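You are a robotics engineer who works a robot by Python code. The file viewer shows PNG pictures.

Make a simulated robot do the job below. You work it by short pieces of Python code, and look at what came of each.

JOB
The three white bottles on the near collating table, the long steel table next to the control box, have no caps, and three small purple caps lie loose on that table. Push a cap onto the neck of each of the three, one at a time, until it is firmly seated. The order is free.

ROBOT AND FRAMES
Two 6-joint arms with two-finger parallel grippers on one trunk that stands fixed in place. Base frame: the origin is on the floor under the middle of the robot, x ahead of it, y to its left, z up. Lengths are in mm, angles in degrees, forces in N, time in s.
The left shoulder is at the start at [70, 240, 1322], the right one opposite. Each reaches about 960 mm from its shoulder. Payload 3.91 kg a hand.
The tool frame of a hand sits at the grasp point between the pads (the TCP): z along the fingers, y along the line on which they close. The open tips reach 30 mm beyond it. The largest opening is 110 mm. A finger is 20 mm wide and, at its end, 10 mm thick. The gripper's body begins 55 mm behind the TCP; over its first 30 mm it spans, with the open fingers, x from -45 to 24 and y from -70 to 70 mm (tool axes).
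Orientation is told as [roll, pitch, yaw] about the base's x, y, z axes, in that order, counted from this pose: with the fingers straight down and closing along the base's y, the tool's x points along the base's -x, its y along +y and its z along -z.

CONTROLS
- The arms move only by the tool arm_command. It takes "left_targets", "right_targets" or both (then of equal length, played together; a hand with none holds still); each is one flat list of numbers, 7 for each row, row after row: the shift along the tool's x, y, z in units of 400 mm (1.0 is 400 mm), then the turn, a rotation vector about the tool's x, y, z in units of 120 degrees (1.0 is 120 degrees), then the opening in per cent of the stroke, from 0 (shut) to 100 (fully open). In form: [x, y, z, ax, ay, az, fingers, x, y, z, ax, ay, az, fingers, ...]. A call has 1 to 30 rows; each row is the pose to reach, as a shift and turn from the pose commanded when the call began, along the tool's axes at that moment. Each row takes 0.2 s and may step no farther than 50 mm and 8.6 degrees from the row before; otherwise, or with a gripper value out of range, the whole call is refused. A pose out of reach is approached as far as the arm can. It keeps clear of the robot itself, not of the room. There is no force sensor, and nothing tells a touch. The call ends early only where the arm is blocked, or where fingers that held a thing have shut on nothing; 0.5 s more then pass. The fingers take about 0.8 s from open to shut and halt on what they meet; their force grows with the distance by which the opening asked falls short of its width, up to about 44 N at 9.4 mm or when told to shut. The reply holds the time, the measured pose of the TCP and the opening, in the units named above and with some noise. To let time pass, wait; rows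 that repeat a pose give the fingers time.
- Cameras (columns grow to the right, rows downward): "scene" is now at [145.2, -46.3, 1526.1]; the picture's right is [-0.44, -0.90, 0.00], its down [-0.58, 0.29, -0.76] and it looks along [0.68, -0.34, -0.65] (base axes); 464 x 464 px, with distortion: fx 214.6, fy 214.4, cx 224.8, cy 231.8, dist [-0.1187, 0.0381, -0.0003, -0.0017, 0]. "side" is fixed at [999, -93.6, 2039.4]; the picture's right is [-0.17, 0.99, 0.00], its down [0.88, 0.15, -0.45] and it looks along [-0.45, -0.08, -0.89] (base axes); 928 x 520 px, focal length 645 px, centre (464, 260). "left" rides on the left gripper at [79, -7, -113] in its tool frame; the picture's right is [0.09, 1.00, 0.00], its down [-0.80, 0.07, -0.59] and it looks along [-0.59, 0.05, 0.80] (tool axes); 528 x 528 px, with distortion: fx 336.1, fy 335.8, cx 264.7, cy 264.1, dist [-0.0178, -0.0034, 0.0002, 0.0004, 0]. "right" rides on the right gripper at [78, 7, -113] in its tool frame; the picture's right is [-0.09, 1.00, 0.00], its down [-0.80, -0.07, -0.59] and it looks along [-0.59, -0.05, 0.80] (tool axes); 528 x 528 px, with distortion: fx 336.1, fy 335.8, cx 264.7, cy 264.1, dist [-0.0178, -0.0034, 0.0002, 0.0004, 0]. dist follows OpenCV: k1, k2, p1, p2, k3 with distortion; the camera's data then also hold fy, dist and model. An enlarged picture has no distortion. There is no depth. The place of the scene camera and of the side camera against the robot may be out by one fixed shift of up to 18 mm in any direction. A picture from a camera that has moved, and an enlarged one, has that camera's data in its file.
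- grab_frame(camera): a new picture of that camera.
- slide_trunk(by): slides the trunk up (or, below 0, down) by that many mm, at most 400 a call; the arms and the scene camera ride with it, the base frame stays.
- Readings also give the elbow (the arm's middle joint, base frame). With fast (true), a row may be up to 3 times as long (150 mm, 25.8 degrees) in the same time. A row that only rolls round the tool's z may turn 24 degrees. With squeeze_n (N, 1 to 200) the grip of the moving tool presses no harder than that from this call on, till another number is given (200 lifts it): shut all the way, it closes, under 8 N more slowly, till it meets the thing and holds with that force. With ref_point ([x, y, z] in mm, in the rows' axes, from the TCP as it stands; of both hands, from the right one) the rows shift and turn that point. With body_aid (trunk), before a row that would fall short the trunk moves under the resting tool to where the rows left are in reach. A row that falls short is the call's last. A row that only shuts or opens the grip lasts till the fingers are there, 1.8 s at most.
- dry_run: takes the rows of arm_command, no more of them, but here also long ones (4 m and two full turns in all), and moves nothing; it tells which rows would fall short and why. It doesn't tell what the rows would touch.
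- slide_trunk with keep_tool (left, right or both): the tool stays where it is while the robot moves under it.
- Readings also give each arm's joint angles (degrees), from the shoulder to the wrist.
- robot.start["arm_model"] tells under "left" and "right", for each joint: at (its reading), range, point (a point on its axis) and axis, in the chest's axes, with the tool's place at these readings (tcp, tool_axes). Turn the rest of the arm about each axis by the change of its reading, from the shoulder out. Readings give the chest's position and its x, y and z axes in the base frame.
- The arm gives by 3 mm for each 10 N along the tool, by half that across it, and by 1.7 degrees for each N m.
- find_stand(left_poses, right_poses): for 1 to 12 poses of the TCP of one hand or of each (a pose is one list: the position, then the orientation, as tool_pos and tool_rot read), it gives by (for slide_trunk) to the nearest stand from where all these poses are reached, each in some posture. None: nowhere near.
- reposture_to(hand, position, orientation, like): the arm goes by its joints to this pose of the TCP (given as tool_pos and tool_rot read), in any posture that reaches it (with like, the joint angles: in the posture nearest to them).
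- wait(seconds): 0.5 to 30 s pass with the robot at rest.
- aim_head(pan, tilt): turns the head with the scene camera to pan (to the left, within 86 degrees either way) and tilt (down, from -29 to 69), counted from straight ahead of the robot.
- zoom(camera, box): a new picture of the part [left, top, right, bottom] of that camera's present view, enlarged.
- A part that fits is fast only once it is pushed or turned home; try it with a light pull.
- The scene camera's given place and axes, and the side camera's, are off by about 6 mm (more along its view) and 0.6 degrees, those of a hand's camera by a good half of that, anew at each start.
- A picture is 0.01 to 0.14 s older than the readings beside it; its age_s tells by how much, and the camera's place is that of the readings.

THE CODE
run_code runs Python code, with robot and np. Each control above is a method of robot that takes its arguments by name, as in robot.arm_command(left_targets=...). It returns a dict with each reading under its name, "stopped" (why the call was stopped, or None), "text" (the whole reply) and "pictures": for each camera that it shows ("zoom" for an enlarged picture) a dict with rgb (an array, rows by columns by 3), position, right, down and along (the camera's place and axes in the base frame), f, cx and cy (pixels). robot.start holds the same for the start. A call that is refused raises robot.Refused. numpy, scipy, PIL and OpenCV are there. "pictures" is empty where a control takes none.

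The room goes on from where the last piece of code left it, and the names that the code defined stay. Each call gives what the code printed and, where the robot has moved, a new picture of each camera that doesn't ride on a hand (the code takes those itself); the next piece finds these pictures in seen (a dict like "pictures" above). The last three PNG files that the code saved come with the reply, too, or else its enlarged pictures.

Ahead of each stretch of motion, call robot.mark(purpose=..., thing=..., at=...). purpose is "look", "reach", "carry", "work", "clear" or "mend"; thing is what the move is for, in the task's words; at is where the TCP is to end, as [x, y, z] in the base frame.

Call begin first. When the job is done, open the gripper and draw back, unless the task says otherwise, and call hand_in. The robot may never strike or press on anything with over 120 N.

Request:
begin()

```text
The code runs in /workdir/runs/start0.
time_s: 0.0
left_tool_pos: [451.5, 378.6, 1212.4]
left_tool_rot: [-0.1, 0.1, 0.0]
left_opening: 109.9
left_joint angles: [-17.6, 144.1, 0.0, 122.0, 131.5, -48.2, 24.6]
left_elbow: [190.8, 480.2, 1630.6]
right_tool_pos: [369.2, -444.8, 1248.9]
right_tool_rot: [0.0, 0.0, -0.1]
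right_opening: 110.3
right_joint angles: [16.7, 97.9, 0.0, 127.6, 106.4, -98.4, 37.7]
right_elbow: [72.7, -647.5, 1382.0]
trunk travel left (down, up): [-817.0, 123.0]
chest position: [3.7, -0.0, 1320.8]
chest axes: [[1.0, -0.0002, -0.0019], [0.0002, 1.0, 0.0005], [0.0019, -0.0005, 1.0]]
head pan, tilt: [-26.2, 40.5]
at 0 s; pictures: scene, side
```

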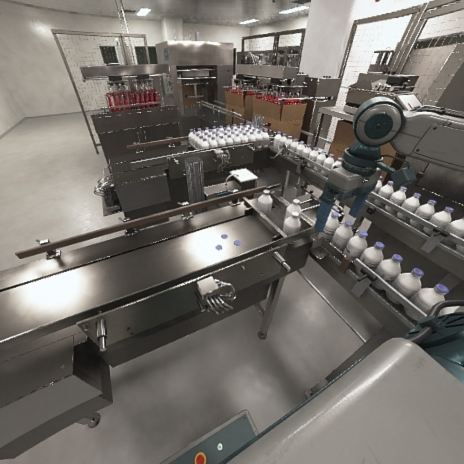

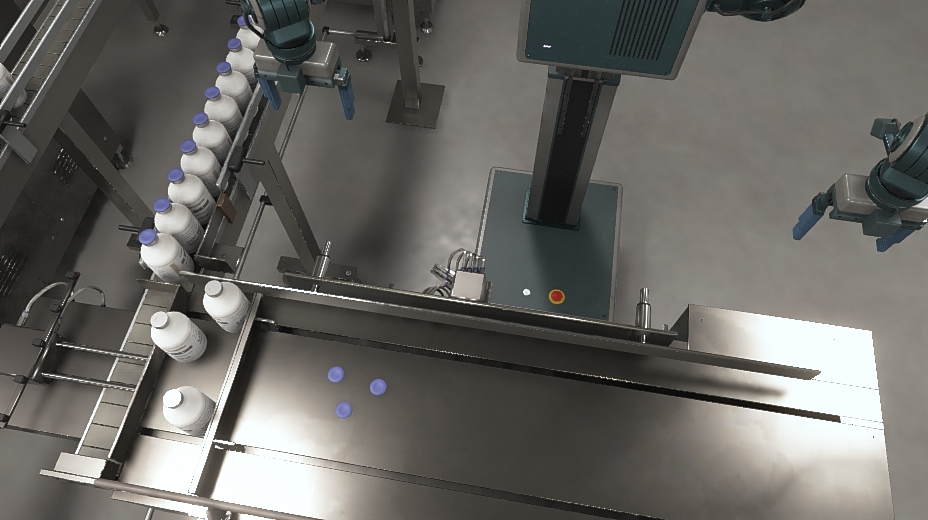

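```python
from PIL import Image
import cv2, json
print(robot.start.keys())
for k,v in robot.start.items():
    if k not in ('pictures','text'): print(k, v)
for c,p in robot.start['pictures'].items():
    print(c,{k:(v if k!='rgb' else v.shape) for k,v in p.items()})
def save(p,name):
    Image.fromarray(p['rgb']).save(name)
z1=robot.zoom(camera='side',box=[130,260,290,440])['pictures']['zoom']; save(z1,'z1.png')
z2=robot.zoom(camera='side',box=[310,345,400,435])['pictures']['zoom']; save(z2,'z2.png')
z3=robot.zoom(camera='scene',box=[205,170,315,280])['pictures']['zoom']; save(z3,'z3.png')
for z in (z1,z2,z3): print({k:(v if k!='rgb' else v.shape) for k,v in z.items()})
```

```text
dict_keys(['stopped', 'text', 'time_s', 'left_tool_pos', 'left_tool_rot', 'left_opening', 'left_joint angles', 'left_elbow', 'right_tool_pos', 'right_tool_rot', 'right_opening', 'right_joint angles', 'right_elbow', 'trunk travel left (down, up)', 'chest position', 'chest axes', 'head pan, tilt', 'pictures', 'arm_model'])
stopped None
time_s 0.0
left_tool_pos [451.5, 378.6, 1212.4]
left_tool_rot [-0.1, 0.1, 0.0]
left_opening 109.9
left_joint angles [-17.6, 144.1, 0.0, 122.0, 131.5, -48.2, 24.6]
left_elbow [190.8, 480.2, 1630.6]
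right_tool_pos [369.2, -444.8, 1248.9]
right_tool_rot [0.0, 0.0, -0.1]
right_opening 110.3
right_joint angles [16.7, 97.9, 0.0, 127.6, 106.4, -98.4, 37.7]
right_elbow [72.7, -647.5, 1382.0]
trunk travel left (down, up) [-817.0, 123.0]
chest position [3.7, -0.0, 1320.8]
chest axes [[1.0, -0.0002, -0.0019], [0.0002, 1.0, 0.0005], [0.0019, -0.0005, 1.0]]
head pan, tilt [-26.2, 40.5]
arm_model {'left': {'at': [-17.61, 144.09, 0.0, 122.05, 131.46, -48.18, 24.63], 'range': [[-66.0, 170.0], [-23.0, 147.0], [0.0, 0.0], [2.0, 144.0], [-164.0, 164.0], [-115.0, 115.0], [-172.0, 172.0]], 'point': [[67.4, 166.5, 0.7], [67.4, 240.7, 0.7], [97.4, 312.9, 95.7], [186.4, 481.3, 311.3], [278.9, 455.4, 244.6], [445.1, 379.1, 81.9], [445.3, 379.1, 26.9]], 'axis': [[0.0, -1.0, 0.0005], [0.9537, -0.0002, -0.3007], [0.0, 0.0, 0.0], [-0.1764, 0.8097, -0.5598], [-0.6791, 0.3116, 0.6646], [-0.4172, -0.9088, -0.0003], [-0.0027, 0.0009, 1.0]], 'slides': [False, False, False, False, False, False, False], 'tcp': [445.6, 378.9, -108.1], 'tool_axes': [[-1.0, 0.0005, -0.0027], [0.0005, 1.0, -0.0009], [0.0027, -0.0009, -1.0]]}, 'right': {'at': [16.73, 97.89, 0.0, 127.57, 106.36, -98.44, 37.66], 'range': [[-66.0, 170.0], [-23.0, 147.0], [0.0, 0.0], [2.0, 144.0], [-164.0, 164.0], [-115.0, 115.0], [-172.0, 172.0]], 'point': [[67.4, -165.1, 0.9], [67.4, -239.3, 0.9], [62.5, -361.1, 17.2], [70.3, -645.4, 60.8], [171.5, -591.5, 83.6], [363.1, -443.6, 120.1], [363.3, -443.6, 65.1]], 'axis': [[0.0, -1.0, 0.0005], [-0.9571, -0.0002, -0.2897], [0.0, 0.0, 0.0], [-0.2869, 0.1378, 0.948], [0.7828, 0.6041, 0.1491], [0.6106, -0.7919, 0.0028], [0.0035, -0.0008, -1.0]], 'slides': [False, False, False, False, False, False, False], 'tcp': [363.8, -443.8, -69.9], 'tool_axes': [[-1.0, 0.0004, -0.0035], [0.0004, 1.0, -0.0008],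 [0.0035, -0.0008, -1.0]]}}
scene {'position': array([ 145.2,  -46.3, 1526.1]), 'right': array([-4.424e-01, -8.968e-01,  4.000e-04]), 'down': array([-0.5835,  0.2875, -0.7595]), 'along': array([ 0.681 , -0.3363, -0.6505]), 'f': 214.6, 'cx': 224.8, 'cy': 231.8, 'fy': 214.4, 'dist': array([-0.1187,  0.0381, -0.0003, -0.0017,  0.    ]), 'model': 'radial', 'age_s': 0.021, 'rgb': (464, 464, 3)}
right {'position': array([ 289.9, -438.6, 1362.2]), 'right': array([0.088 , 0.9962, 0.0018]), 'down': array([ 0.8   , -0.0718,  0.5958]), 'along': array([ 0.5936, -0.051 , -0.8031]), 'f': 336.1, 'cx': 264.7, 'cy': 264.1, 'fy': 335.8, 'dist': array([-0.0178, -0.0034,  0.0002,  0.0004,  0.    ]), 'model': 'radial', 'age_s': 0.014, 'rgb': (528, 528, 3)}
left {'position': array([ 372.3,  370.3, 1324.5]), 'right': array([-8.780e-02,  9.962e-01,  2.000e-04]), 'down': array([0.8023, 0.0706, 0.5927]), 'along': array([ 0.5904,  0.0522, -0.8054]), 'f': 336.1, 'cx': 264.7, 'cy': 264.1, 'fy': 335.8, 'dist': array([-0.0178, -0.0034,  0.0002,  0.0004,  0.    ]), 'model': 'radial', 'age_s': 0.025, 'rgb': (528, 528, 3)}
side {'position': array([ 999. ,  -93.6, 2039.4]), 'right': array([-0.1711,  0.9853,  0.    ]), 'down': array([ 0.8789,  0.1526, -0.4519]), 'along': array([-0.4452, -0.0773, -0.8921]), 'f': 645.1, 'cx': 464.0, 'cy': 260.0, 'age_s': 0.034, 'rgb': (520, 928, 3)}
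{'position': array([ 999. ,  -93.6, 2039.4]), 'right': array([-0.1711,  0.9853,  0.    ]), 'down': array([ 0.8789,  0.1526, -0.4519]), 'along': array([-0.4452, -0.0773, -0.8921]), 'f': 1863.7, 'cx': 1197.8, 'cy': 0.0, 'age_s': 0.034, 'rgb': (520, 928, 3)}
{'position': array([ 999. ,  -93.6, 2039.4]), 'right': array([-0.1711,  0.9853,  0.    ]), 'down': array([ 0.8789,  0.1526, -0.4519]), 'along': array([-0.4452, -0.0773, -0.8921]), 'f': 3727.3, 'cx': 1093.8, 'cy': -491.1, 'age_s': 0.034, 'rgb': (520, 928, 3)}
{'position': array([ 145.2,  -46.3, 1526.1]), 'right': array([-4.424e-01, -8.968e-01,  4.000e-04]), 'down': array([-0.5835,  0.2875, -0.7595]), 'along': array([ 0.681 , -0.3363, -0.6505]), 'f': 877.9, 'cx': 82.1, 'cy': 260.9, 'age_s': 0.021, 'rgb': (464, 464, 3)}
at 0 s; pictures: z1.png, z2.png, z3.png
```

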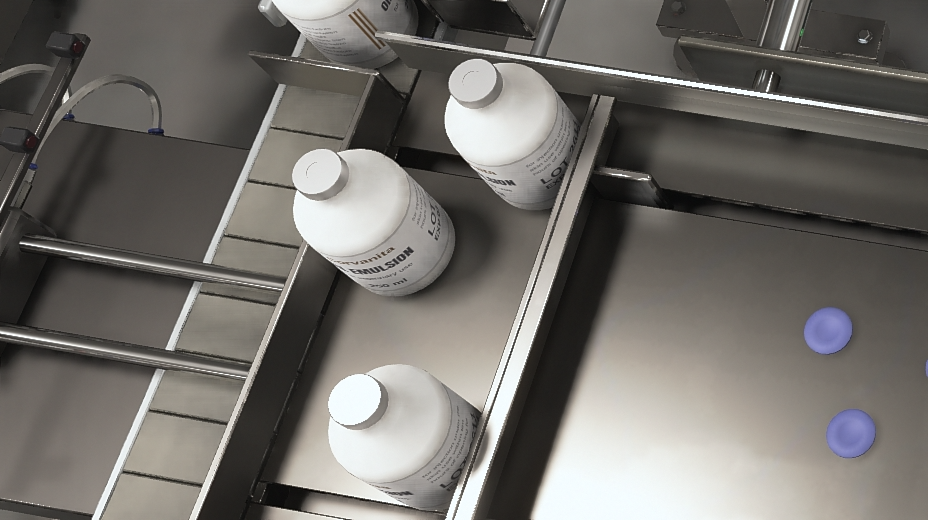

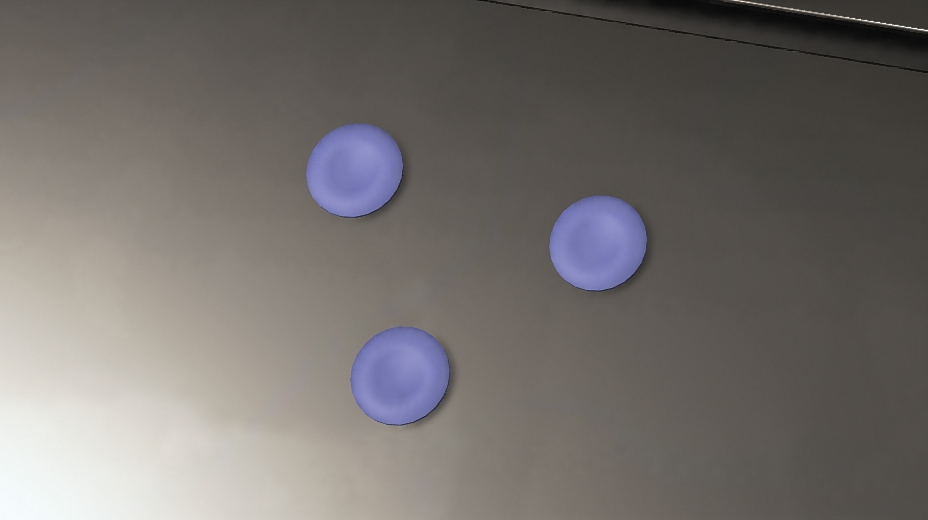

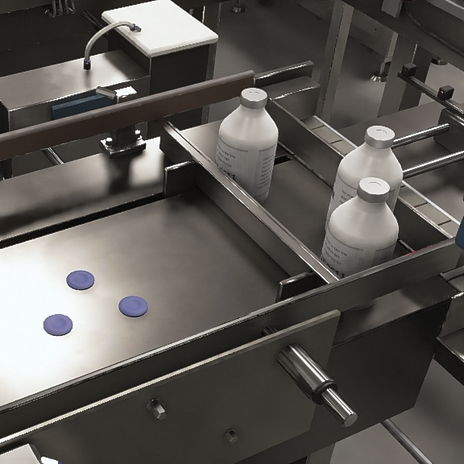

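```python
za=robot.zoom(camera='scene',box=[208,220,248,260])['pictures']['zoom']; save(za,'za.png')
zb=robot.zoom(camera='scene',box=[252,180,312,240])['pictures']['zoom']; save(zb,'zb.png')
r=robot.grab_frame(camera='right')['pictures']['right']; save(r,'r.png')
```

```text
at 0 s; pictures: za.png, zb.png, r.png
```

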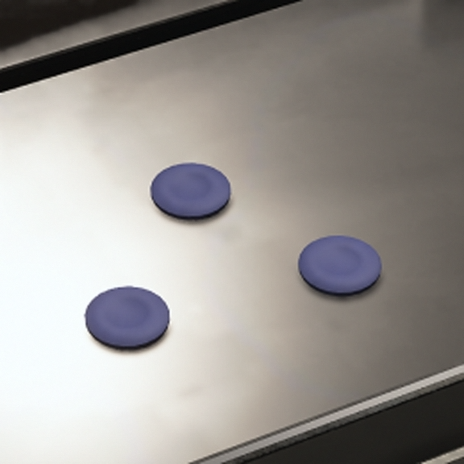

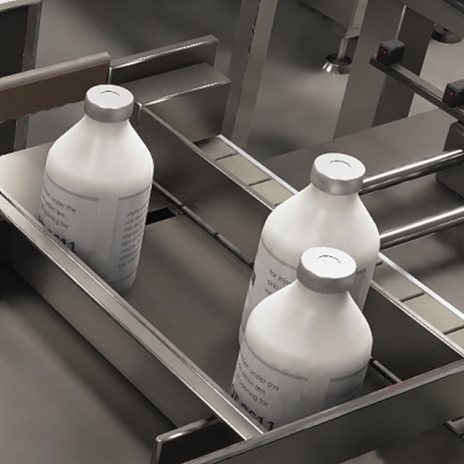

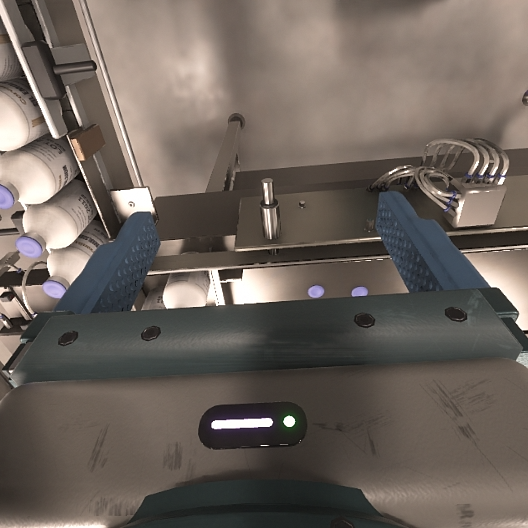

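```python
def ray(p,u,v):
    f=p['f']; fy=p.get('fy',f)
    if 'dist' in p and p['dist'] is not None:
        K=np.array([[f,0,p['cx']],[0,fy,p['cy']],[0,0,1.]])
        x,y=cv2.undistortPoints(np.array([[[u,v]]],float),K,np.array(p['dist'],float))[0,0]
    else: x,y=(u-p['cx'])/f,(v-p['cy'])/fy
    d=np.array(p['along'])+x*np.array(p['right'])+y*np.array(p['down'])
    return np.array(p['position'],float), d/np.linalg.norm(d)
def proj(p,X):
    X=np.atleast_2d(X)-np.array(p['position'])
    c=np.stack([X@p['right'],X@p['down'],X@p['along']],1)
    x=c[:,0]/c[:,2]; y=c[:,1]/c[:,2]
    if 'dist' in p and p['dist'] is not None:
        k1,k2,p1,p2,k3=p['dist']; r2=x*x+y*y; s=1+k1*r2+k2*r2**2+k3*r2**3
        x,y=x*s+2*p1*x*y+p2*(r2+2*x*x), y*s+p1*(r2+2*y*y)+2*p2*x*y
    return np.stack([p['f']*x+p['cx'],p.get('fy',p['f'])*y+p['cy']],1)
def tri(rays):
    A=np.zeros((3,3));b=np.zeros(3)
    for o,d in rays:
        M=np.eye(3)-np.outer(d,d);A+=M;b+=M@o
    X=np.linalg.solve(A,b)
    return X,[np.linalg.norm(np.cross(X-o,d)) for o,d in rays]
def onz(p,u,v,z):
    o,d=ray(p,u,v); return o+d*(z-o[2])/d[2]
np.set_printoptions(precision=2,suppress=True)
for n,a,b in [('A',(354.5,170),(339.5,263)),('B',(598,243),(127,315)),('C',(400,375.5),(190.5,189))]:
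    X,e=tri([ray(z2,*a),ray(za,*b)]);print(n,X,e, 'dia',97/z2['f']*((X-z2['position'])@z2['along']), 83/za['f']*((X-za['position'])@za['along']))
for n,a,b in [('1',(473,80),(328,263)),('2',(317,172),(339,167)),('3',(355,399),(110,97))]:
    X,e=tri([ray(z1,*a),ray(zb,*b)]);print(n,X,e, 'dia',54/zb['f']*((X-zb['position'])@zb['along']))
zc=robot.zoom(camera='scene',box=[385,245,455,315])['pictures']['zoom']; save(zc,'zc.png')
zd=robot.zoom(camera='side',box=[120,190,220,270])['pictures']['zoom']; save(zd,'zd.png')
ze=robot.zoom(camera='right',box=[0,180,130,310])['pictures']['zoom']; save(ze,'ze.png')
```

```text
A [ 702.64 -379.09  911.75] [np.float64(0.5538026631725489), np.float64(0.5538026631726304)] dia 30.187801985240153 29.900128918136012
B [ 712.31 -299.1   911.87] [np.float64(0.576809435831563), np.float64(0.5768094358317742)] dia 29.91196722336769 29.215800774599142
C [ 762.48 -348.8   911.53] [np.float64(0.45415974798270364), np.float64(0.4541597479827563)] dia 29.438502387195175 30.93039870000738
1 [ 626.24 -589.96 1043.01] [np.float64(0.13854389282364882), np.float64(0.1385438928236253)] dia 27.956703521254607
2 [ 696.6  -658.28 1042.29] [np.float64(0.05182483267559371), np.float64(0.0518248326752989)] dia 30.375900356229188
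3 [ 817.96 -587.57 1042.42] [np.float64(0.24441493528343441), np.float64(0.24441493528335256)] dia 32.36860341737019
at 0 s; pictures: zc.png, zd.png, ze.png
```

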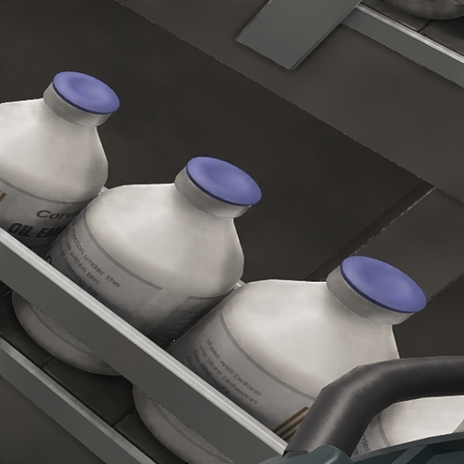

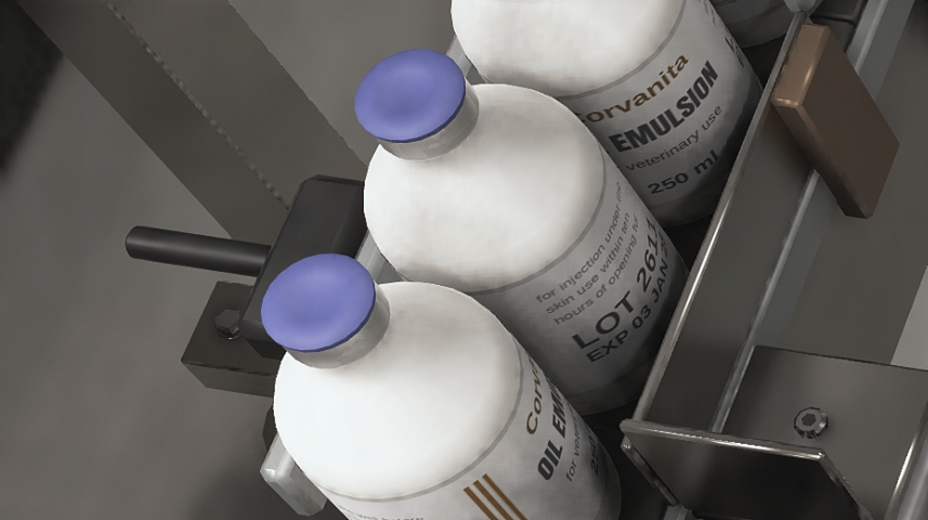

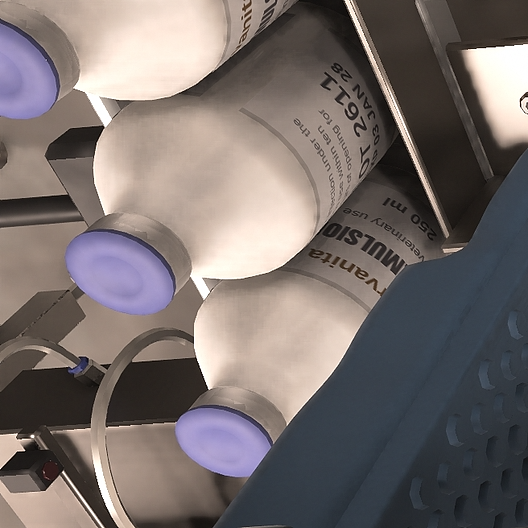

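```python
f1=robot.zoom(camera='side',box=[245,55,375,130])['pictures']['zoom']; save(f1,'f1.png')
f2=robot.zoom(camera='scene',box=[300,170,375,245])['pictures']['zoom']; save(f2,'f2.png')
f3=robot.zoom(camera='right',box=[355,175,475,295])['pictures']['zoom']; 
f4=robot.zoom(camera='right',box=[60,195,180,315])['pictures']['zoom']; 
Image.fromarray(np.hstack([f4['rgb'],f3['rgb']])).save('f3.png')
```

```text
at 0 s; pictures: f1.png, f2.png, f3.png
```

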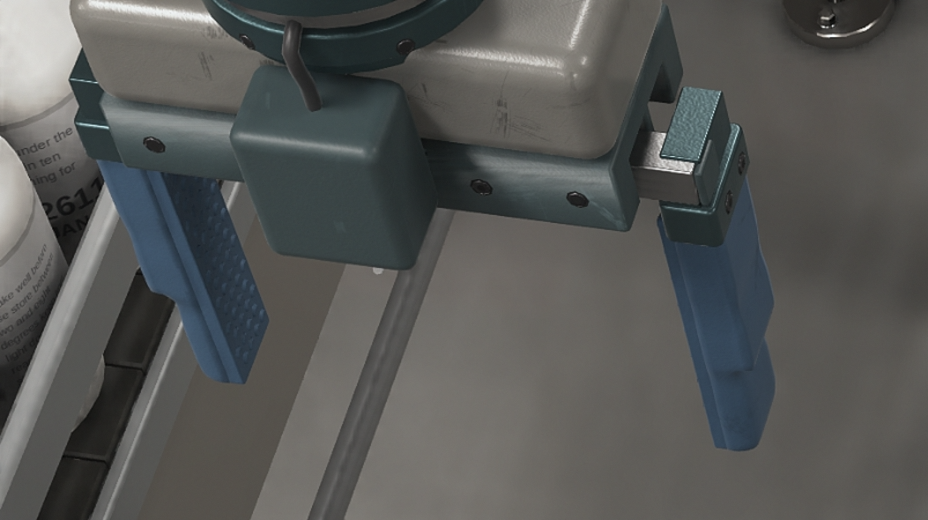

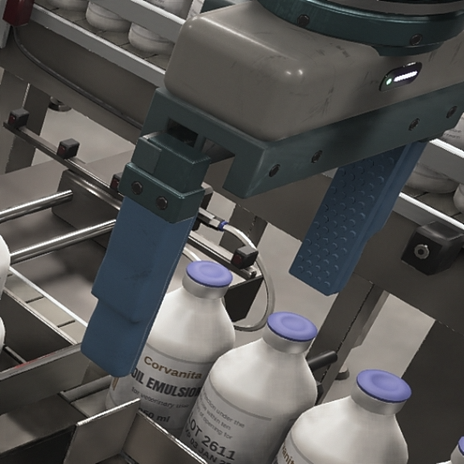

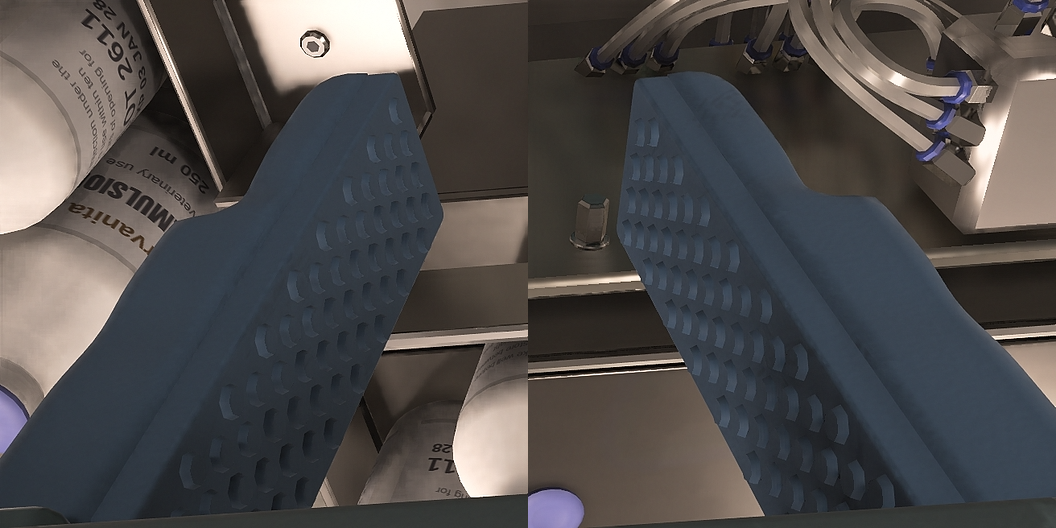

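```python
from scipy.spatial.transform import Rotation as Rot, Slerp
R0=np.diag([-1.,1,-1])
def Rof(rpy): return Rot.from_euler('xyz',rpy,degrees=True).as_matrix()@R0
def rpyof(R): return Rot.from_matrix(R@R0).as_euler('xyz',degrees=True)
g=robot.grab_frame(camera='right'); print({k:v for k,v in g.items() if k!='pictures'})
P=np.array(robot.start['right_tool_pos']);R=Rof(robot.start['right_tool_rot'])
for p,s in ((f4,-1),(f3,1)):
    print({k:(v if k!='rgb' else v.shape) for k,v in p.items()})
    print(proj(p,[P+R@np.array([x,s*55,30]) for x in (10,-10)]))
print(proj(f1,[P+R@np.array([x,s*55,30]) for s in(-1,1) for x in (10,-10)]))
print(proj(f2,[P+R@np.array([x,s*55,30]) for s in(-1,1) for x in (10,-10)]))
necks={1:np.array([626.2,-590,1042.6]),2:np.array([696.6,-658.3,1042.6]),3:np.array([818,-587.6,1042.6])}
for k,n in necks.items():
    yaw=np.degrees(np.arctan2(n[1]+240,n[0]-70))
    for tilt in (0,10,15,20,25,30,35):
        Rr=Rof([0,-tilt,yaw]); p=n-Rr@np.array([10 if tilt else 0,0,30])
        res=robot.find_stand(right_poses=[list(p)+[0,-tilt,yaw],list(p+[0,0,30])+[0,-tilt,yaw]])
        print(k,tilt,round(yaw),p,res['text'][:150])
```

```text
{'stopped': None, 'text': 'taken', 'taken': ''}
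{'position': array([ 289.9, -438.6, 1362.2]), 'right': array([0.09, 1.  , 0.  ]), 'down': array([ 0.8 , -0.07,  0.6 ]), 'along': array([ 0.59, -0.05, -0.8 ]), 'f': 1458.0, 'cx': 895.8, 'cy': 303.9, 'age_s': 0.014, 'rgb': (528, 528, 3)}
[[391.28  69.37]
 [440.98 221.96]]
{'position': array([ 289.9, -438.6, 1362.2]), 'right': array([0.09, 1.  , 0.  ]), 'down': array([ 0.8 , -0.07,  0.6 ]), 'along': array([ 0.59, -0.05, -0.8 ]), 'f': 1459.0, 'cx': -392.6, 'cy': 391.7, 'age_s': 0.014, 'rgb': (528, 528, 3)}
[[124.26  75.15]
 [102.41 238.77]]
[[291.19 339.19]
 [265.7  405.54]
 [747.09 403.19]
 [725.31 470.65]]
[[319.   323.27]
 [278.89 297.66]
 [125.05 399.92]
 [ 87.39 370.12]]
1 0 -32 [ 626.2 -590.  1072.6] by: 0.0
1 10 -32 [ 630.13 -592.47 1073.88] by: 0.0
1 15 -32 [ 627.8  -591.01 1074.17] by: 0.0
1 20 -32 [ 625.47 -589.54 1074.21] by: 0.0
1 25 -32 [ 623.14 -588.07 1074.02] by: 0.0
1 30 -32 [ 620.83 -586.62 1073.58] by: 0.0
1 35 -32 [ 618.57 -585.2  1072.91] by: 0.0
2 0 -34 [ 696.6 -658.3 1072.6] by: None
2 10 -34 [ 700.46 -660.88 1073.88] by: 0.0
2 15 -34 [ 698.18 -659.35 1074.17] by: 0.0
2 20 -34 [ 695.88 -657.82 1074.21] by: 0.0
2 25 -34 [ 693.59 -656.29 1074.02] by: 0.0
2 30 -34 [ 691.33 -654.78 1073.58] by: 0.0
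2 35 -34 [ 689.1  -653.29 1072.91] by: 0.0
3 0 -25 [ 818.  -587.6 1072.6] by: None
3 10 -25 [ 822.21 -589.55 1073.88] by: None
3 15 -25 [ 819.72 -588.4  1074.17] by: None
3 20 -25 [ 817.22 -587.24 1074.21] by: None
3 25 -25 [ 814.72 -586.08 1074.02] by: None
3 30 -25 [ 812.25 -584.93 1073.58] by: 0.0
3 35 -25 [ 809.82 -583.8  1072.91] by: 0.0
at 0 s; pictures: scene, side
```

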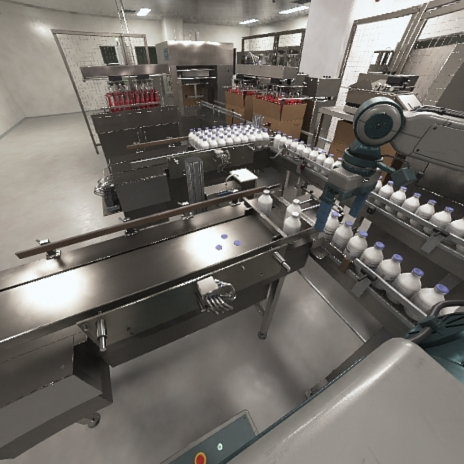

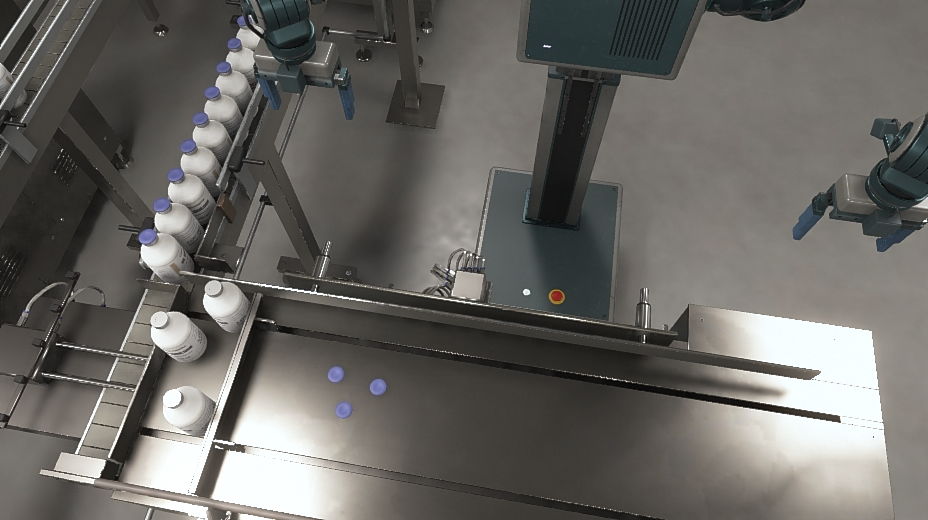

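```python
for a,b,t in [((269,320),(327,294),(10,-55,30)),((243,383),(289,271),(-10,-55,30))]:
    X,e=tri([ray(f1,*a),ray(f2,*b)]); print(X,P+R@np.array(t),P+R@np.array(t)-X,e)
h1=robot.zoom(camera='right',box=[295,245,385,335])['pictures']['zoom']; save(h1,'h1.png')
def purple(p,thr=18):
    im=p['rgb'].astype(float)
    m=((im[...,2]-np.maximum(im[...,0],im[...,1]))>thr)&(im[...,0]>0.85*im[...,1])
    n,l,st,c=cv2.connectedComponentsWithStats(m.astype(np.uint8))
    return [(c[i],st[i]) for i in range(1,n) if st[i,4]>60],m
print(purple(h1)[0]); print(purple(z2)[0]); print(purple(za)[0])
for c,st in purple(h1)[0]:
    for z in (895,900,905,910): print(onz(h1,*c,z))
# rail end, divider
print(tri([ray(z1,377,33),ray(z3,455,238)]))
print(tri([ray(z1,603,97),ray(z3,337,280)]))
```

```text
[ 363.02 -501.44 1230.62] [ 359.1  -499.78 1218.9 ] [ -3.92   1.65 -11.72] [np.float64(0.7759727563135527), np.float64(0.7759727563137004)]
[ 381.74 -501.91 1230.28] [ 379.1  -499.82 1218.9 ] [ -2.63   2.09 -11.38] [np.float64(0.6811383292657314), np.float64(0.6811383292657364)]
[(array([122.79, 271.87]), array([  75,  236,   96,   73, 5472], dtype=int32)), (array([378.65, 273.32]), array([ 330,  243,   97,   59, 4542], dtype=int32))]
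[(array([354.2 , 169.93]), array([ 306,  123,   98,   95, 7191], dtype=int32)), (array([597.69, 242.76]), array([ 549,  195,   98,   96, 7392], dtype=int32)), (array([399.61, 375.31]), array([ 350,  326,  100,   99, 7692], dtype=int32))]
[(array([190.29, 189.64]), array([ 151,  163,   79,   54, 3327], dtype=int32)), (array([339.43, 264.04]), array([ 299,  236,   82,   57, 3704], dtype=int32)), (array([126.99, 315.81]), array([  85,  286,   84,   60, 3930], dtype=int32))]
[ 706.11 -379.61  895.  ]
[ 701.66 -380.24  900.  ]
[ 697.2  -380.87  905.  ]
[ 692.75 -381.5   910.  ]
[ 713.96 -299.15  895.  ]
[ 709.42 -300.65  900.  ]
[ 704.88 -302.14  905.  ]
[ 700.34 -303.63  910.  ]
(array([ 586.25, -684.41,  979.84]), [np.float64(7.364291872544021), np.float64(7.364291872544022)])
(array([ 596.38, -541.16,  968.81]), [np.float64(1.194645207420872), np.float64(1.1946452074208185)])
at 0 s; pictures: h1.png
```

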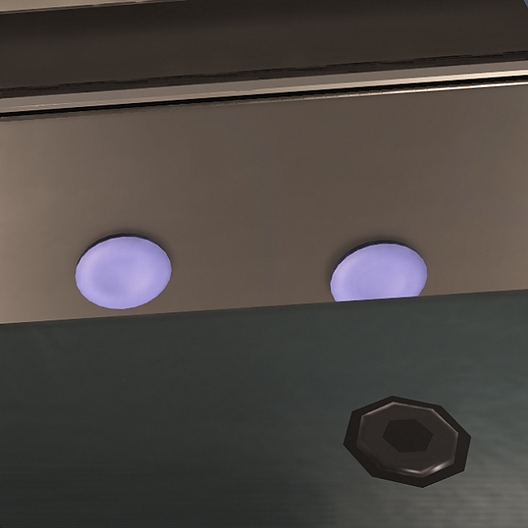

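```python
CMD={'P':np.array(robot.start['right_tool_pos'],float),'R':Rof([0,0,0]),'g':100.}
LOG=[]
def rows_for(poses):
    out=[]
    for p,Rr,g in poses:
        d=CMD['R'].T@(p-CMD['P'])/400
        rv=Rot.from_matrix(CMD['R'].T@Rr).as_rotvec(degrees=True)/120
        out+= [float(x) for x in list(d)+list(rv)+[g]]
    return out
def plan(pts,rpy=None,gmm=None,step=42,astep=7.5,nmin=2,gfrac=(0,0.8),rfrac=(0,1)):
    # smooth Bezier path through control points pts (last = goal), eased speed
    C=[CMD['P']]+[np.array(p,float) for p in pts]
    t=np.linspace(0,1,400)[:,None]; B=[np.tile(c,(400,1)) for c in C]
    while len(B)>1: B=[(1-t)*a+t*b for a,b in zip(B[:-1],B[1:])]
    B=B[0]; s=np.r_[0,np.cumsum(np.linalg.norm(np.diff(B,axis=0),axis=1))]; L=s[-1]
    R1=CMD['R'] if rpy is None else Rof(rpy)
    rv=Rot.from_matrix(CMD['R'].T@R1).as_rotvec(); A=np.degrees(np.linalg.norm(rv))/(rfrac[1]-rfrac[0])
    g1=CMD['g'] if gmm is None else gmm/1.1
    n=int(max(nmin,np.ceil(1.35*L/step),np.ceil(1.35*A/astep)))
    poses=[]
    for i in range(1,n+1):
        u=i/n; a=0.25; v=1/(1-a)
        e= v*u*u/(2*a) if u<a else (1-v*(1-u)**2/(2*a) if u>1-a else v*(u-a/2))
        p=np.array([np.interp(e*L,s,B[:,k]) for k in range(3)]) if L>1e-9 else C[-1]
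        er=np.clip((e-rfrac[0])/(rfrac[1]-rfrac[0]),0,1)
        eg=np.clip((u-gfrac[0])/(gfrac[1]-gfrac[0]),0,1)
        poses.append((p,CMD['R']@Rot.from_rotvec(rv*er).as_matrix(),CMD['g']+(g1-CMD['g'])*eg))
    return poses
def run(poses,**kw):
    global LAST
    r=robot.arm_command(right_targets=rows_for(poses),**kw)
    CMD['P'],CMD['R'],CMD['g']=poses[-1][0].copy(),poses[-1][1].copy(),poses[-1][2]
    LAST=r; LOG.append((CMD['P'].copy(),rpyof(CMD['R']),r['right_tool_pos'],r['right_tool_rot']))
    print('t',r['time_s'],'stop',r['stopped'],'cmd',CMD['P'],rpyof(CMD['R']),'meas',r['right_tool_pos'],r['right_tool_rot'],'open',r['right_opening'],'J',r['right_joint angles'],'chest',r['chest position'])
    return r
def dry(poses):
    r=robot.dry_run(right_targets=rows_for(poses)); print('DRY',r['text']); return r
ps=plan([[600,-385,1170],[700,-379,1020]],gmm=50)
print(len(ps)); dry(ps)
robot.mark(purpose='reach',thing='purple cap',at=[700,-379,930])
r=run(ps); print(r['text']); print(r['pictures'].keys())
a1=robot.grab_frame(camera='right')['pictures']['right']; save(a1,'a1.png')
```

```text
14
DRY right hand would fall short: row 7, 8, 9, 10, 11, 12, 13, 14 (row 7: joint 2 at its end (1 is at the shoulder); short by 40.0 mm and 0.0 degrees; the last pose is in reach with the trunk moved by 50.0 mm; with body_aid the robot looks for a place from which the rows are in reach)
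t 2.0 stop None cmd [ 700. -379. 1020.] [0. 0. 0.] meas [516.3, -409.4, 1182.2] [0.1, -0.3, 0.1] open 72.7 J [-28.4, 146.4, 0.0, 109.8, 137.3, -45.5, 15.3] chest [2.2, -0.7, 1322.3]
time_s: 2.0
left_tool_pos: [447.4, 377.2, 1212.5]
left_tool_rot: [-0.1, 0.0, 0.0]
left_opening: 109.9
left_joint angles: [-17.4, 144.0, 0.0, 122.2, 131.3, -48.3, 24.8]
left_elbow: [188.2, 480.9, 1632.1]
right_tool_pos: [516.3, -409.4, 1182.2]
right_tool_rot: [0.1, -0.3, 0.1]
right_opening: 72.7
right_joint angles: [-28.4, 146.4, 0.0, 109.8, 137.3, -45.5, 15.3]
right_elbow: [250.5, -465.1, 1609.6]
right hand out of reach, approached as far as the arm can: row 7 (row 7: joint 2 at its end (1 is at the shoulder); short by 40.0 mm and 0.0 degrees)
right joints allow a turn about the tool's z of: [150.0, -180.0]
trunk travel left (down, up): [-817.0, 123.0]
chest position: [2.2, -0.7, 1322.3]
chest axes: [[1.0, 0.0002, -0.0014], [-0.0002, 1.0, 0.0005], [0.0014, -0.0005, 1.0]]
head pan, tilt: [-26.3, 40.5]
dict_keys([])
at 2 s; pictures: scene, side, a1.png
```

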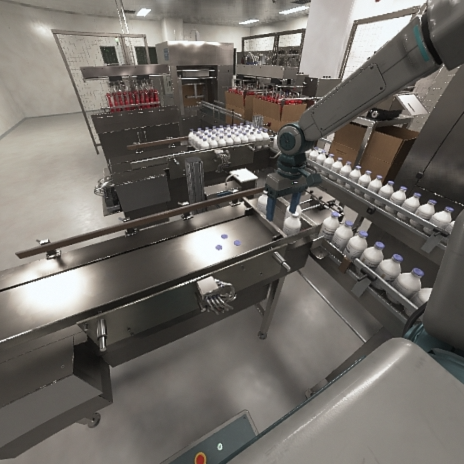

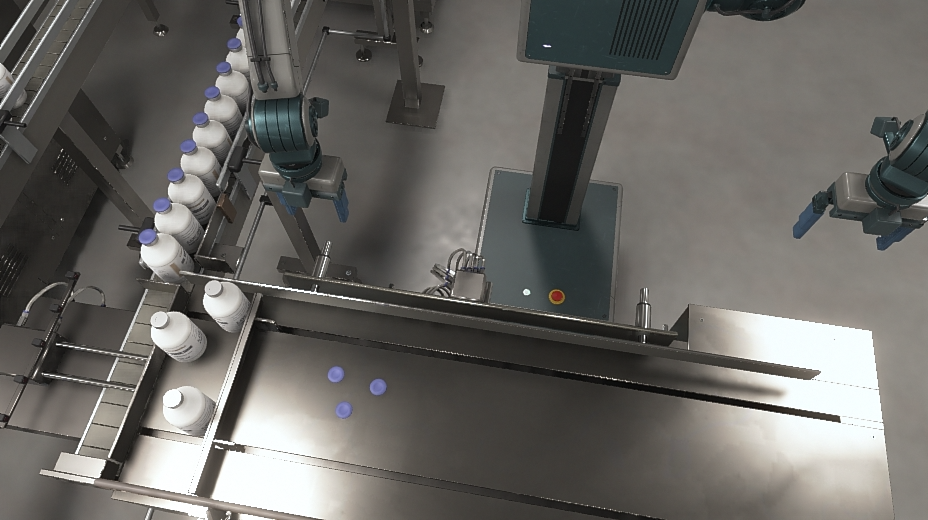

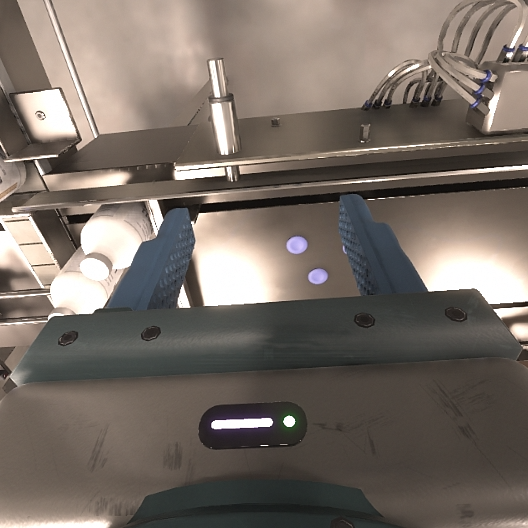

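```python
from scipy.optimize import least_squares
AM=robot.start['arm_model']['right']
def fk(q,full=False):
    T=np.eye(4); pts=[]
    for i in range(7):
        a=np.array(AM['axis'][i]); p=np.array(AM['point'][i]); pts.append(T[:3,:3]@p+T[:3,3])
        if np.linalg.norm(a)<.5: continue
        Rr=Rot.from_rotvec(a/np.linalg.norm(a)*np.radians(q[i]-AM['at'][i])).as_matrix()
        M=np.eye(4);M[:3,:3]=Rr;M[:3,3]=p-Rr@p; T=T@M
    pos=T[:3,:3]@np.array(AM['tcp'])+T[:3,3]; Rt=T[:3,:3]@np.array(AM['tool_axes']).T
    return (pos,Rt,np.array(pts)) if full else (pos,Rt)
ch=np.array(LAST['chest position'])
print(fk(LAST['right_joint angles'])[0]+ch)
IDX=[0,1,3,4,5,6]
def ik(p,Rr,dz,q0):
    c=np.array([3,0,1321.5+dz])
    def f(x):
        q=np.zeros(7);q[IDX]=x; a,b=fk(q)
        return np.r_[a+c-p,3*Rot.from_matrix(b.T@Rr).as_rotvec(degrees=True)]
    s=least_squares(f,np.array(q0,float)[IDX]); q=np.zeros(7);q[IDX]=s.x
    return q,np.linalg.norm(s.fun),fk(q,True)[2][3]+c
caps={'A':np.array([700,-379,901.]),'B':np.array([709.5,-299,901.]),'C':np.array([760,-348.5,901.])}
necks={1:np.array([623.5,-590,1031.5]),2:np.array([694,-658.3,1031.5]),3:np.array([815,-587.6,1031.5])}
for dz in (0,60,120):
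  print('dz',dz)
  for nm,n,tilt,yaw,up in [('A',caps['A'],0,0,0),('A',caps['A'],0,0,90),('A',caps['A'],0,0,150),(1,necks[1],0,0,0),(1,necks[1],0,0,30),(1,necks[1],10,-30,30),('B',caps['B'],0,0,0),('B',caps['B'],10,-10,0),('B',caps['B'],10,-10,150),(2,necks[2],0,-34,0),(2,necks[2],5,-34,0),(2,necks[2],10,-34,0),('C',caps['C'],28,-10,0),(3,necks[3],25,-25,0),(3,necks[3],30,-25,0)]:
    Rr=Rof([0,-tilt,yaw]); p=n-Rr@np.array([10 if tilt else 0,0,30])+[0,0,up]
    q,e,el=ik(p,Rr,dz,[50,20,0,60,20,-90,0]); print('  ',nm,tilt,up,q,round(e,1),el)
```

```text
[ 514.29 -409.63 1185.14]
dz 0
   A 0 0 [  41.79   13.75    0.     63.74   10.65 -106.2    -6.27] 0.0 [ 351.3  -336.91 1039.4 ]
   A 0 90 [  46.5    14.65    0.     69.98   11.29 -117.08   -5.56] 0.0 [ 372.46 -343.15 1064.53]
   A 0 150 [  50.87   14.99    0.     72.07   11.31 -123.5    -5.45] 0.0 [ 390.73 -345.5  1088.66]
   1 0 0 [  43.9    38.85    0.     68.77   30.29 -116.41  -14.67] 0.0 [ 306.69 -496.61 1106.81]
   1 0 30 [  46.47   39.2     0.     69.5    30.01 -119.6   -14.72] 0.0 [ 315.   -498.55 1118.74]
   1 10 30 [  41.55   41.28    0.     77.08   31.67 -112.05   18.4 ] 0.0 [ 290.22 -509.94 1105.71]
   B 0 0 [  42.22    5.87    0.     64.62    4.57 -107.06   -2.61] 0.0 [ 359.91 -281.4  1034.42]
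   B 10 0 [  37.87    5.82    0.     72.23    3.5  -100.38    7.75] 0.0 [ 337.24 -281.05 1013.25]
   B 10 150 [  47.68    6.4     0.     80.14    3.8  -118.08    7.72] 0.0 [ 385.7  -285.11 1063.53]
   2 0 0 [  66.58   34.88    0.     29.75   13.32 -100.04    3.73] 0.0 [ 387.25 -473.86 1207.89]
   2 5 0 [ 63.14  35.41   0.    35.67  15.1  -97.9    5.06] 0.0 [ 377.85 -476.95 1190.02]
   2 10 0 [ 57.36  36.48   0.    45.19  18.18 -97.17   7.72] 0.0 [ 359.13 -483.19 1162.16]
   C 28 0 [ 35.17   9.99   0.    73.01   5.32 -80.7    6.68] 0.0 [ 319.98 -310.59 1004.36]
   3 25 0 [ 63.36  26.14   0.    36.92  10.   -77.59   3.86] 0.0 [ 408.69 -420.04 1176.04]
   3 30 0 [ 58.3   26.74   0.    45.01  11.27 -75.91   5.67] 0.0 [ 392.82 -423.9  1147.78]
dz 60
   A 0 0 [ 40.14  12.96   0.    57.13   9.99 -97.99  -7.05] 0.0 [ 343.87 -331.42 1090.43]
   A 0 90 [  43.09   14.1     0.     66.26   10.93 -110.     -5.97] 0.0 [ 357.25 -339.3  1106.29]
   A 0 150 [  46.5    14.65    0.     69.98   11.29 -117.08   -5.56] 0.0 [ 372.46 -343.15 1124.53]
   1 0 0 [  39.68   37.64    0.     66.1    29.95 -109.79  -15.23] 0.0 [ 293.59 -489.82 1145.88]
   1 0 30 [  41.63   38.32    0.     67.64   30.25 -113.14  -14.84] 0.0 [ 299.51 -493.68 1155.87]
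   1 10 30 [  36.48   40.25    0.     75.28   31.45 -105.43   18.4 ] 0.0 [ 273.06 -504.33 1143.22]
   B 0 0 [ 40.49   5.54   0.    58.09   4.29 -98.8   -2.95] 0.0 [ 351.22 -279.01 1085.61]
   B 10 0 [ 35.74   5.46   0.    66.16   3.22 -92.19   7.59] 0.0 [ 325.73 -278.5  1063.36]
   B 10 150 [  43.08    6.24    0.     78.12    3.78 -111.47    7.82] 0.0 [ 363.99 -283.99 1098.98]
   2 0 0 [ 65.09  34.     0.    23.03  13.6  -92.03   3.01] 0.0 [ 387.41 -468.63 1258.15]
   2 5 0 [ 60.72  34.51   0.    30.53  15.74 -90.63   4.62] 0.0 [ 375.2  -471.69 1235.37]
   2 10 0 [ 54.18  35.51   0.    41.26  18.86 -90.37   7.54] 0.0 [ 353.12 -477.58 1204.03]
   C 28 0 [ 33.33   9.32   0.    66.47   4.85 -72.33   6.46] 0.0 [ 310.09 -305.87 1055.85]
   3 25 0 [ 61.42  25.42   0.    31.12  10.37 -69.98   3.57] 0.0 [ 405.52 -415.39 1223.6 ]
   3 30 0 [ 55.82  25.94   0.    40.12  11.57 -68.68   5.57] 0.0 [ 387.1  -418.73 1192.58]
dz 120
   A 0 0 [ 40.1   12.08   0.    47.78   9.23 -88.65  -8.08] 0.0 [ 344.55 -325.25 1149.19]
   A 0 90 [  40.79   13.37    0.     60.72   10.34 -102.21   -6.63] 0.0 [ 346.75 -334.27 1154.08]
   A 0 150 [  43.09   14.1     0.     66.26   10.93 -110.     -5.97] 0.0 [ 357.25 -339.3  1166.29]
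   1 0 0 [  36.79   35.87    0.     61.69   28.75 -102.79  -16.54] 0.0 [ 285.95 -479.68 1188.87]
   1 0 30 [  38.06   36.81    0.     64.12   29.44 -106.35  -15.8 ] 0.0 [ 289.03 -485.12 1196.86]
   1 10 30 [ 32.69  38.49   0.    71.96  30.28 -98.62  17.58] 0.0 [ 261.09 -494.64 1183.65]
   B 0 0 [ 40.3    5.16   0.    48.9    3.96 -89.43  -3.38] 0.0 [ 350.4  -276.33 1144.49]
   B 10 0 [ 34.96   5.07   0.    57.95   2.91 -83.2    7.36] 0.0 [ 321.48 -275.69 1119.67]
   B 10 150 [  39.36    5.98    0.     74.59    3.61 -104.23    7.8 ] 0.0 [ 345.1  -282.17 1140.37]
   2 0 0 [ 69.47  32.74   0.     5.97  11.11 -78.13   0.74] 2.8 [ 400.62 -461.13 1341.02]
   2 5 0 [ 62.14  33.12   0.    18.88  14.58 -80.28   2.78] 0.0 [ 383.66 -463.42 1300.4 ]
   2 10 0 [ 53.08  34.07   0.    34.07  18.55 -82.22   6.39] 0.0 [ 354.38 -469.09 1255.11]
   C 28 0 [ 32.89   8.6    0.    57.72   4.39 -63.15   6.08] 0.0 [ 308.03 -300.8  1113.36]
   3 25 0 [ 63.28  24.36   0.    18.26   9.85 -58.87   2.09] 0.0 [ 413.36 -408.48 1293.13]
   3 30 0 [ 55.5   24.81   0.    31.44  11.42 -59.69   4.66] 0.0 [ 388.85 -411.47 1248.82]
at 2 s; pictures: none, as the robot has not moved
```

```python
a1z=robot.zoom(camera='right',box=[265,215,355,305])['pictures']['zoom']
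a1b=robot.zoom(camera='right',box=[55,220,145,310])['pictures']['zoom']
a1fl=robot.zoom(camera='right',box=[135,185,225,275])['pictures']['zoom']
a1fr=robot.zoom(camera='right',box=[305,175,395,265])['pictures']['zoom']
a1read=LAST
q0=np.array(LAST['right_joint angles'])
for p,rpy in [([700,-379,1020],[0,0,0]),([680,-400,1130],[0,-15,0]),([640,-440,1150],[0,-20,0]),([620,-480,1150],[0,-15,0])]:
    q1,e,el=ik(np.array(p),Rof(rpy),75,[50,20,0,60,20,-90,0]); print(p,q1,e)
    for u in np.linspace(0,1,9):
        a,b,pts=fk(q0+(q1-q0)*u,True); c=np.array([3,0,1321.5+75]); print('   ',a+c,rpyof(b),'elbow',pts[3]+c)
```

```text
[700, -379, 1020] [  42.36   13.92    0.     64.98   10.79 -108.     -6.12] 4.715622080380467e-13
    [ 515.09 -408.93 1259.34] [ 0.05 -0.51 -0.14] elbow [ 249.89 -466.04 1688.74]
    [ 525.5  -503.88 1291.47] [-1.07 -8.98  1.6 ] elbow [ 176.75 -554.   1638.58]
    [ 521.52 -594.61 1291.24] [ -3.23 -15.63   0.8 ] elbow [ 119.92 -615.85 1553.19]
    [ 515.07 -665.36 1255.59] [ -4.66 -19.55  -2.1 ] elbow [  91.92 -646.47 1444.95]
    [ 519.31 -700.81 1190.95] [ -4.5  -20.24  -6.02] elbow [  98.96 -643.31 1330.55]
    [ 543.66 -689.56 1113.66] [ -3.06 -17.7   -9.15] elbow [ 139.75 -606.64 1227.79]
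    [ 589.19 -627.61 1046.27] [ -1.25 -12.64  -9.67] elbow [ 205.73 -539.48 1152.26]
    [ 646.86 -519.89 1010.47] [ 0.04 -6.31 -6.57] elbow [ 282.78 -447.41 1114.37]
    [ 700. -379. 1020.] [-0.  0.  0.] elbow [ 353.91 -338.06 1117.42]
[680, -400, 1130] [  39.5    20.84    0.     86.57   20.37 -111.39   -1.28] 6.494349378010339e-10
    [ 515.09 -408.93 1259.34] [ 0.05 -0.51 -0.14] elbow [ 249.89 -466.04 1688.74]
    [ 511.21 -484.68 1282.33] [-0.1  -6.26  2.5 ] elbow [ 179.85 -549.99 1642.36]
    [ 503.98 -551.72 1279.98] [ -1.4  -11.55   3.66] elbow [ 124.08 -610.78 1563.65]
    [ 502.09 -601.26 1254.64] [ -2.85 -15.78   3.4 ] elbow [  93.71 -643.87 1462.92]
    [ 512.74 -625.37 1213.41] [ -3.63 -18.58   2.04] elbow [  94.85 -646.8  1354.27]
    [ 539.79 -618.12 1167.46] [ -3.42 -19.74   0.2 ] elbow [ 127.51 -619.34 1253.1 ]
    [ 582.07 -576.68 1130.25] [ -2.37 -19.3   -1.26] elbow [ 185.55 -563.54 1173.52]
    [ 632.74 -502.2  1114.71] [ -1.02 -17.55  -1.5 ] elbow [ 257.84 -483.55 1125.88]
    [ 680. -400. 1130.] [ -0. -15.   0.] elbow [ 330.15 -385.35 1115.05]
[640, -440, 1150] [  33.81   30.64    0.     95.76   31.55 -108.85    3.13] 3.844657810992187e-12
    [ 515.09 -408.93 1259.34] [ 0.05 -0.51 -0.14] elbow [ 249.89 -466.04 1688.74]
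    [ 505.71 -473.44 1277.76] [ 0.41 -4.79  2.42] elbow [ 185.18 -544.2  1647.14]
    [ 496.02 -529.18 1275.75] [-0.25 -9.14  4.04] elbow [ 131.65 -603.02 1577.59]
    [ 492.49 -570.53 1256.19] [ -1.34 -13.12   4.66] elbow [  98.35 -638.77 1487.69]
    [ 500.06 -592.59 1224.89] [ -2.3  -16.42   4.34] elbow [  90.96 -649.18 1388.02]
    [ 521.11 -591.61 1189.82] [ -2.7  -18.83   3.28] elbow [ 110.83 -633.58 1290.54]
    [ 554.84 -565.51 1160.06] [ -2.35 -20.22   1.88] elbow [ 154.86 -592.97 1206.87]
    [ 596.97 -514.23 1144.46] [ -1.35 -20.57   0.61] elbow [ 215.91 -529.91 1146.62]
    [ 640. -440. 1150.] [  0. -20.  -0.] elbow [ 283.9  -448.4  1115.96]
[620, -480, 1150] [  33.62   36.01    0.     93.29   36.76 -111.37    2.1 ] 1.014178414877148e-11
    [ 515.09 -408.93 1259.34] [ 0.05 -0.51 -0.14] elbow [ 249.89 -466.04 1688.74]
    [ 506.74 -473.28 1281.11] [ 0.15 -4.52  2.24] elbow [ 186.53 -540.97 1650.43]
    [ 496.6  -530.6  1283.29] [-0.66 -8.44  3.66] elbow [ 133.67 -598.49 1585.8 ]
    [ 490.8  -575.38 1267.77] [ -1.78 -11.86   4.07] elbow [  99.69 -635.28 1501.6 ]
    [ 494.4  -602.59 1239.25] [ -2.66 -14.51   3.58] elbow [  90.03 -649.22 1407.2 ]
    [ 510.47 -608.22 1204.73] [ -2.92 -16.18   2.46] elbow [ 106.38 -639.5  1313.37]
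    [ 539.28 -589.71 1172.73] [ -2.44 -16.79   1.15] elbow [ 146.46 -606.67 1230.77]
    [ 577.85 -546.44 1151.99] [ -1.36 -16.35   0.17] elbow [ 204.34 -552.64 1168.51]
    [ 620. -480. 1150.] [  0. -15.   0.] elbow [ 271.26 -480.52 1132.85]
at 2 s; pictures: 044_zoom.png, 045_zoom.png, 046_zoom.png
```

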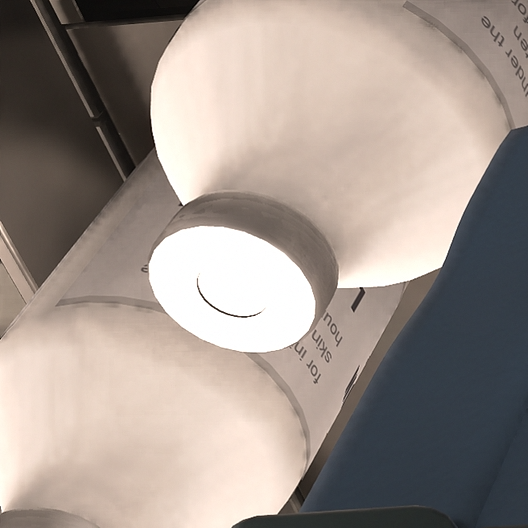

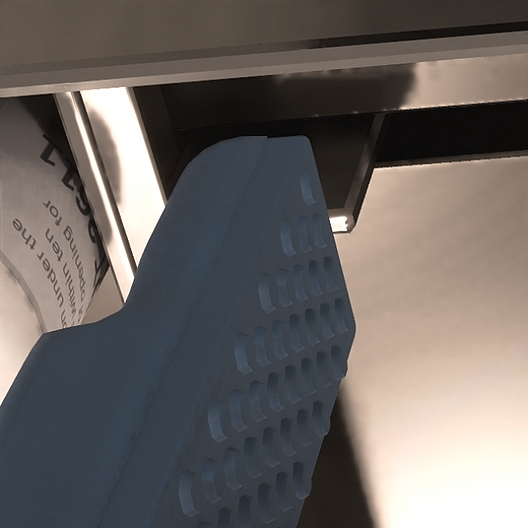

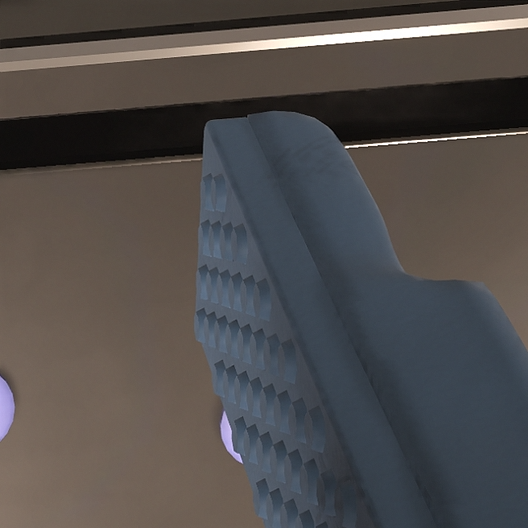

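```python
robot.mark(purpose='reach',thing='purple cap',at=[640,-440,1150])
r=robot.slide_trunk(by=75); print(r['text'])
r=robot.reposture_to(hand='right',position=[640,-440,1150],orientation=[0,-20,0],like=[33.8,30.6,0,95.8,31.5,-108.9,3.1]); print(r['text'])
LAST=r
CMD['P']=np.array([640,-440,1150.]);CMD['R']=Rof([0,-20,0]);CMD['g']=r['right_opening']/1.1
a2=robot.grab_frame(camera='right')['pictures']['right']; save(a2,'a2.png'); a2read=r
```

```text
time_s: 3.6
left_tool_pos: [451.1, 376.9, 1286.0]
left_tool_rot: [-0.1, 0.1, -0.1]
left_opening: 109.9
left_joint angles: [-17.5, 144.1, 0.0, 122.2, 131.4, -48.2, 24.7]
left_elbow: [188.1, 479.2, 1707.0]
right_tool_pos: [516.9, -410.4, 1255.6]
right_tool_rot: [0.0, -0.2, 0.0]
right_opening: 72.7
right_joint angles: [-28.5, 146.4, 0.0, 109.9, 137.2, -45.4, 15.3]
right_elbow: [250.4, -467.6, 1686.5]
trunk travel left (down, up): [-892.0, 48.0]
chest position: [3.4, -1.1, 1396.6]
chest axes: [[1.0, 0.0, -0.0028], [0.0, 1.0, 0.0], [0.0028, 0.0, 1.0]]
head pan, tilt: [-26.2, 40.5]
Traceback (most recent call last):
  File "code10", line 4, in <module>
    r=robot.reposture_to(hand='right',position=[640,-440,1150],orientation=[0,-20,0],like=[33.8,30.6,0,95.8,31.5,-108.9,3.1]); print(r['text'])
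Refused: it found no way there; nothing moved
at 4 s; pictures: scene, side
```

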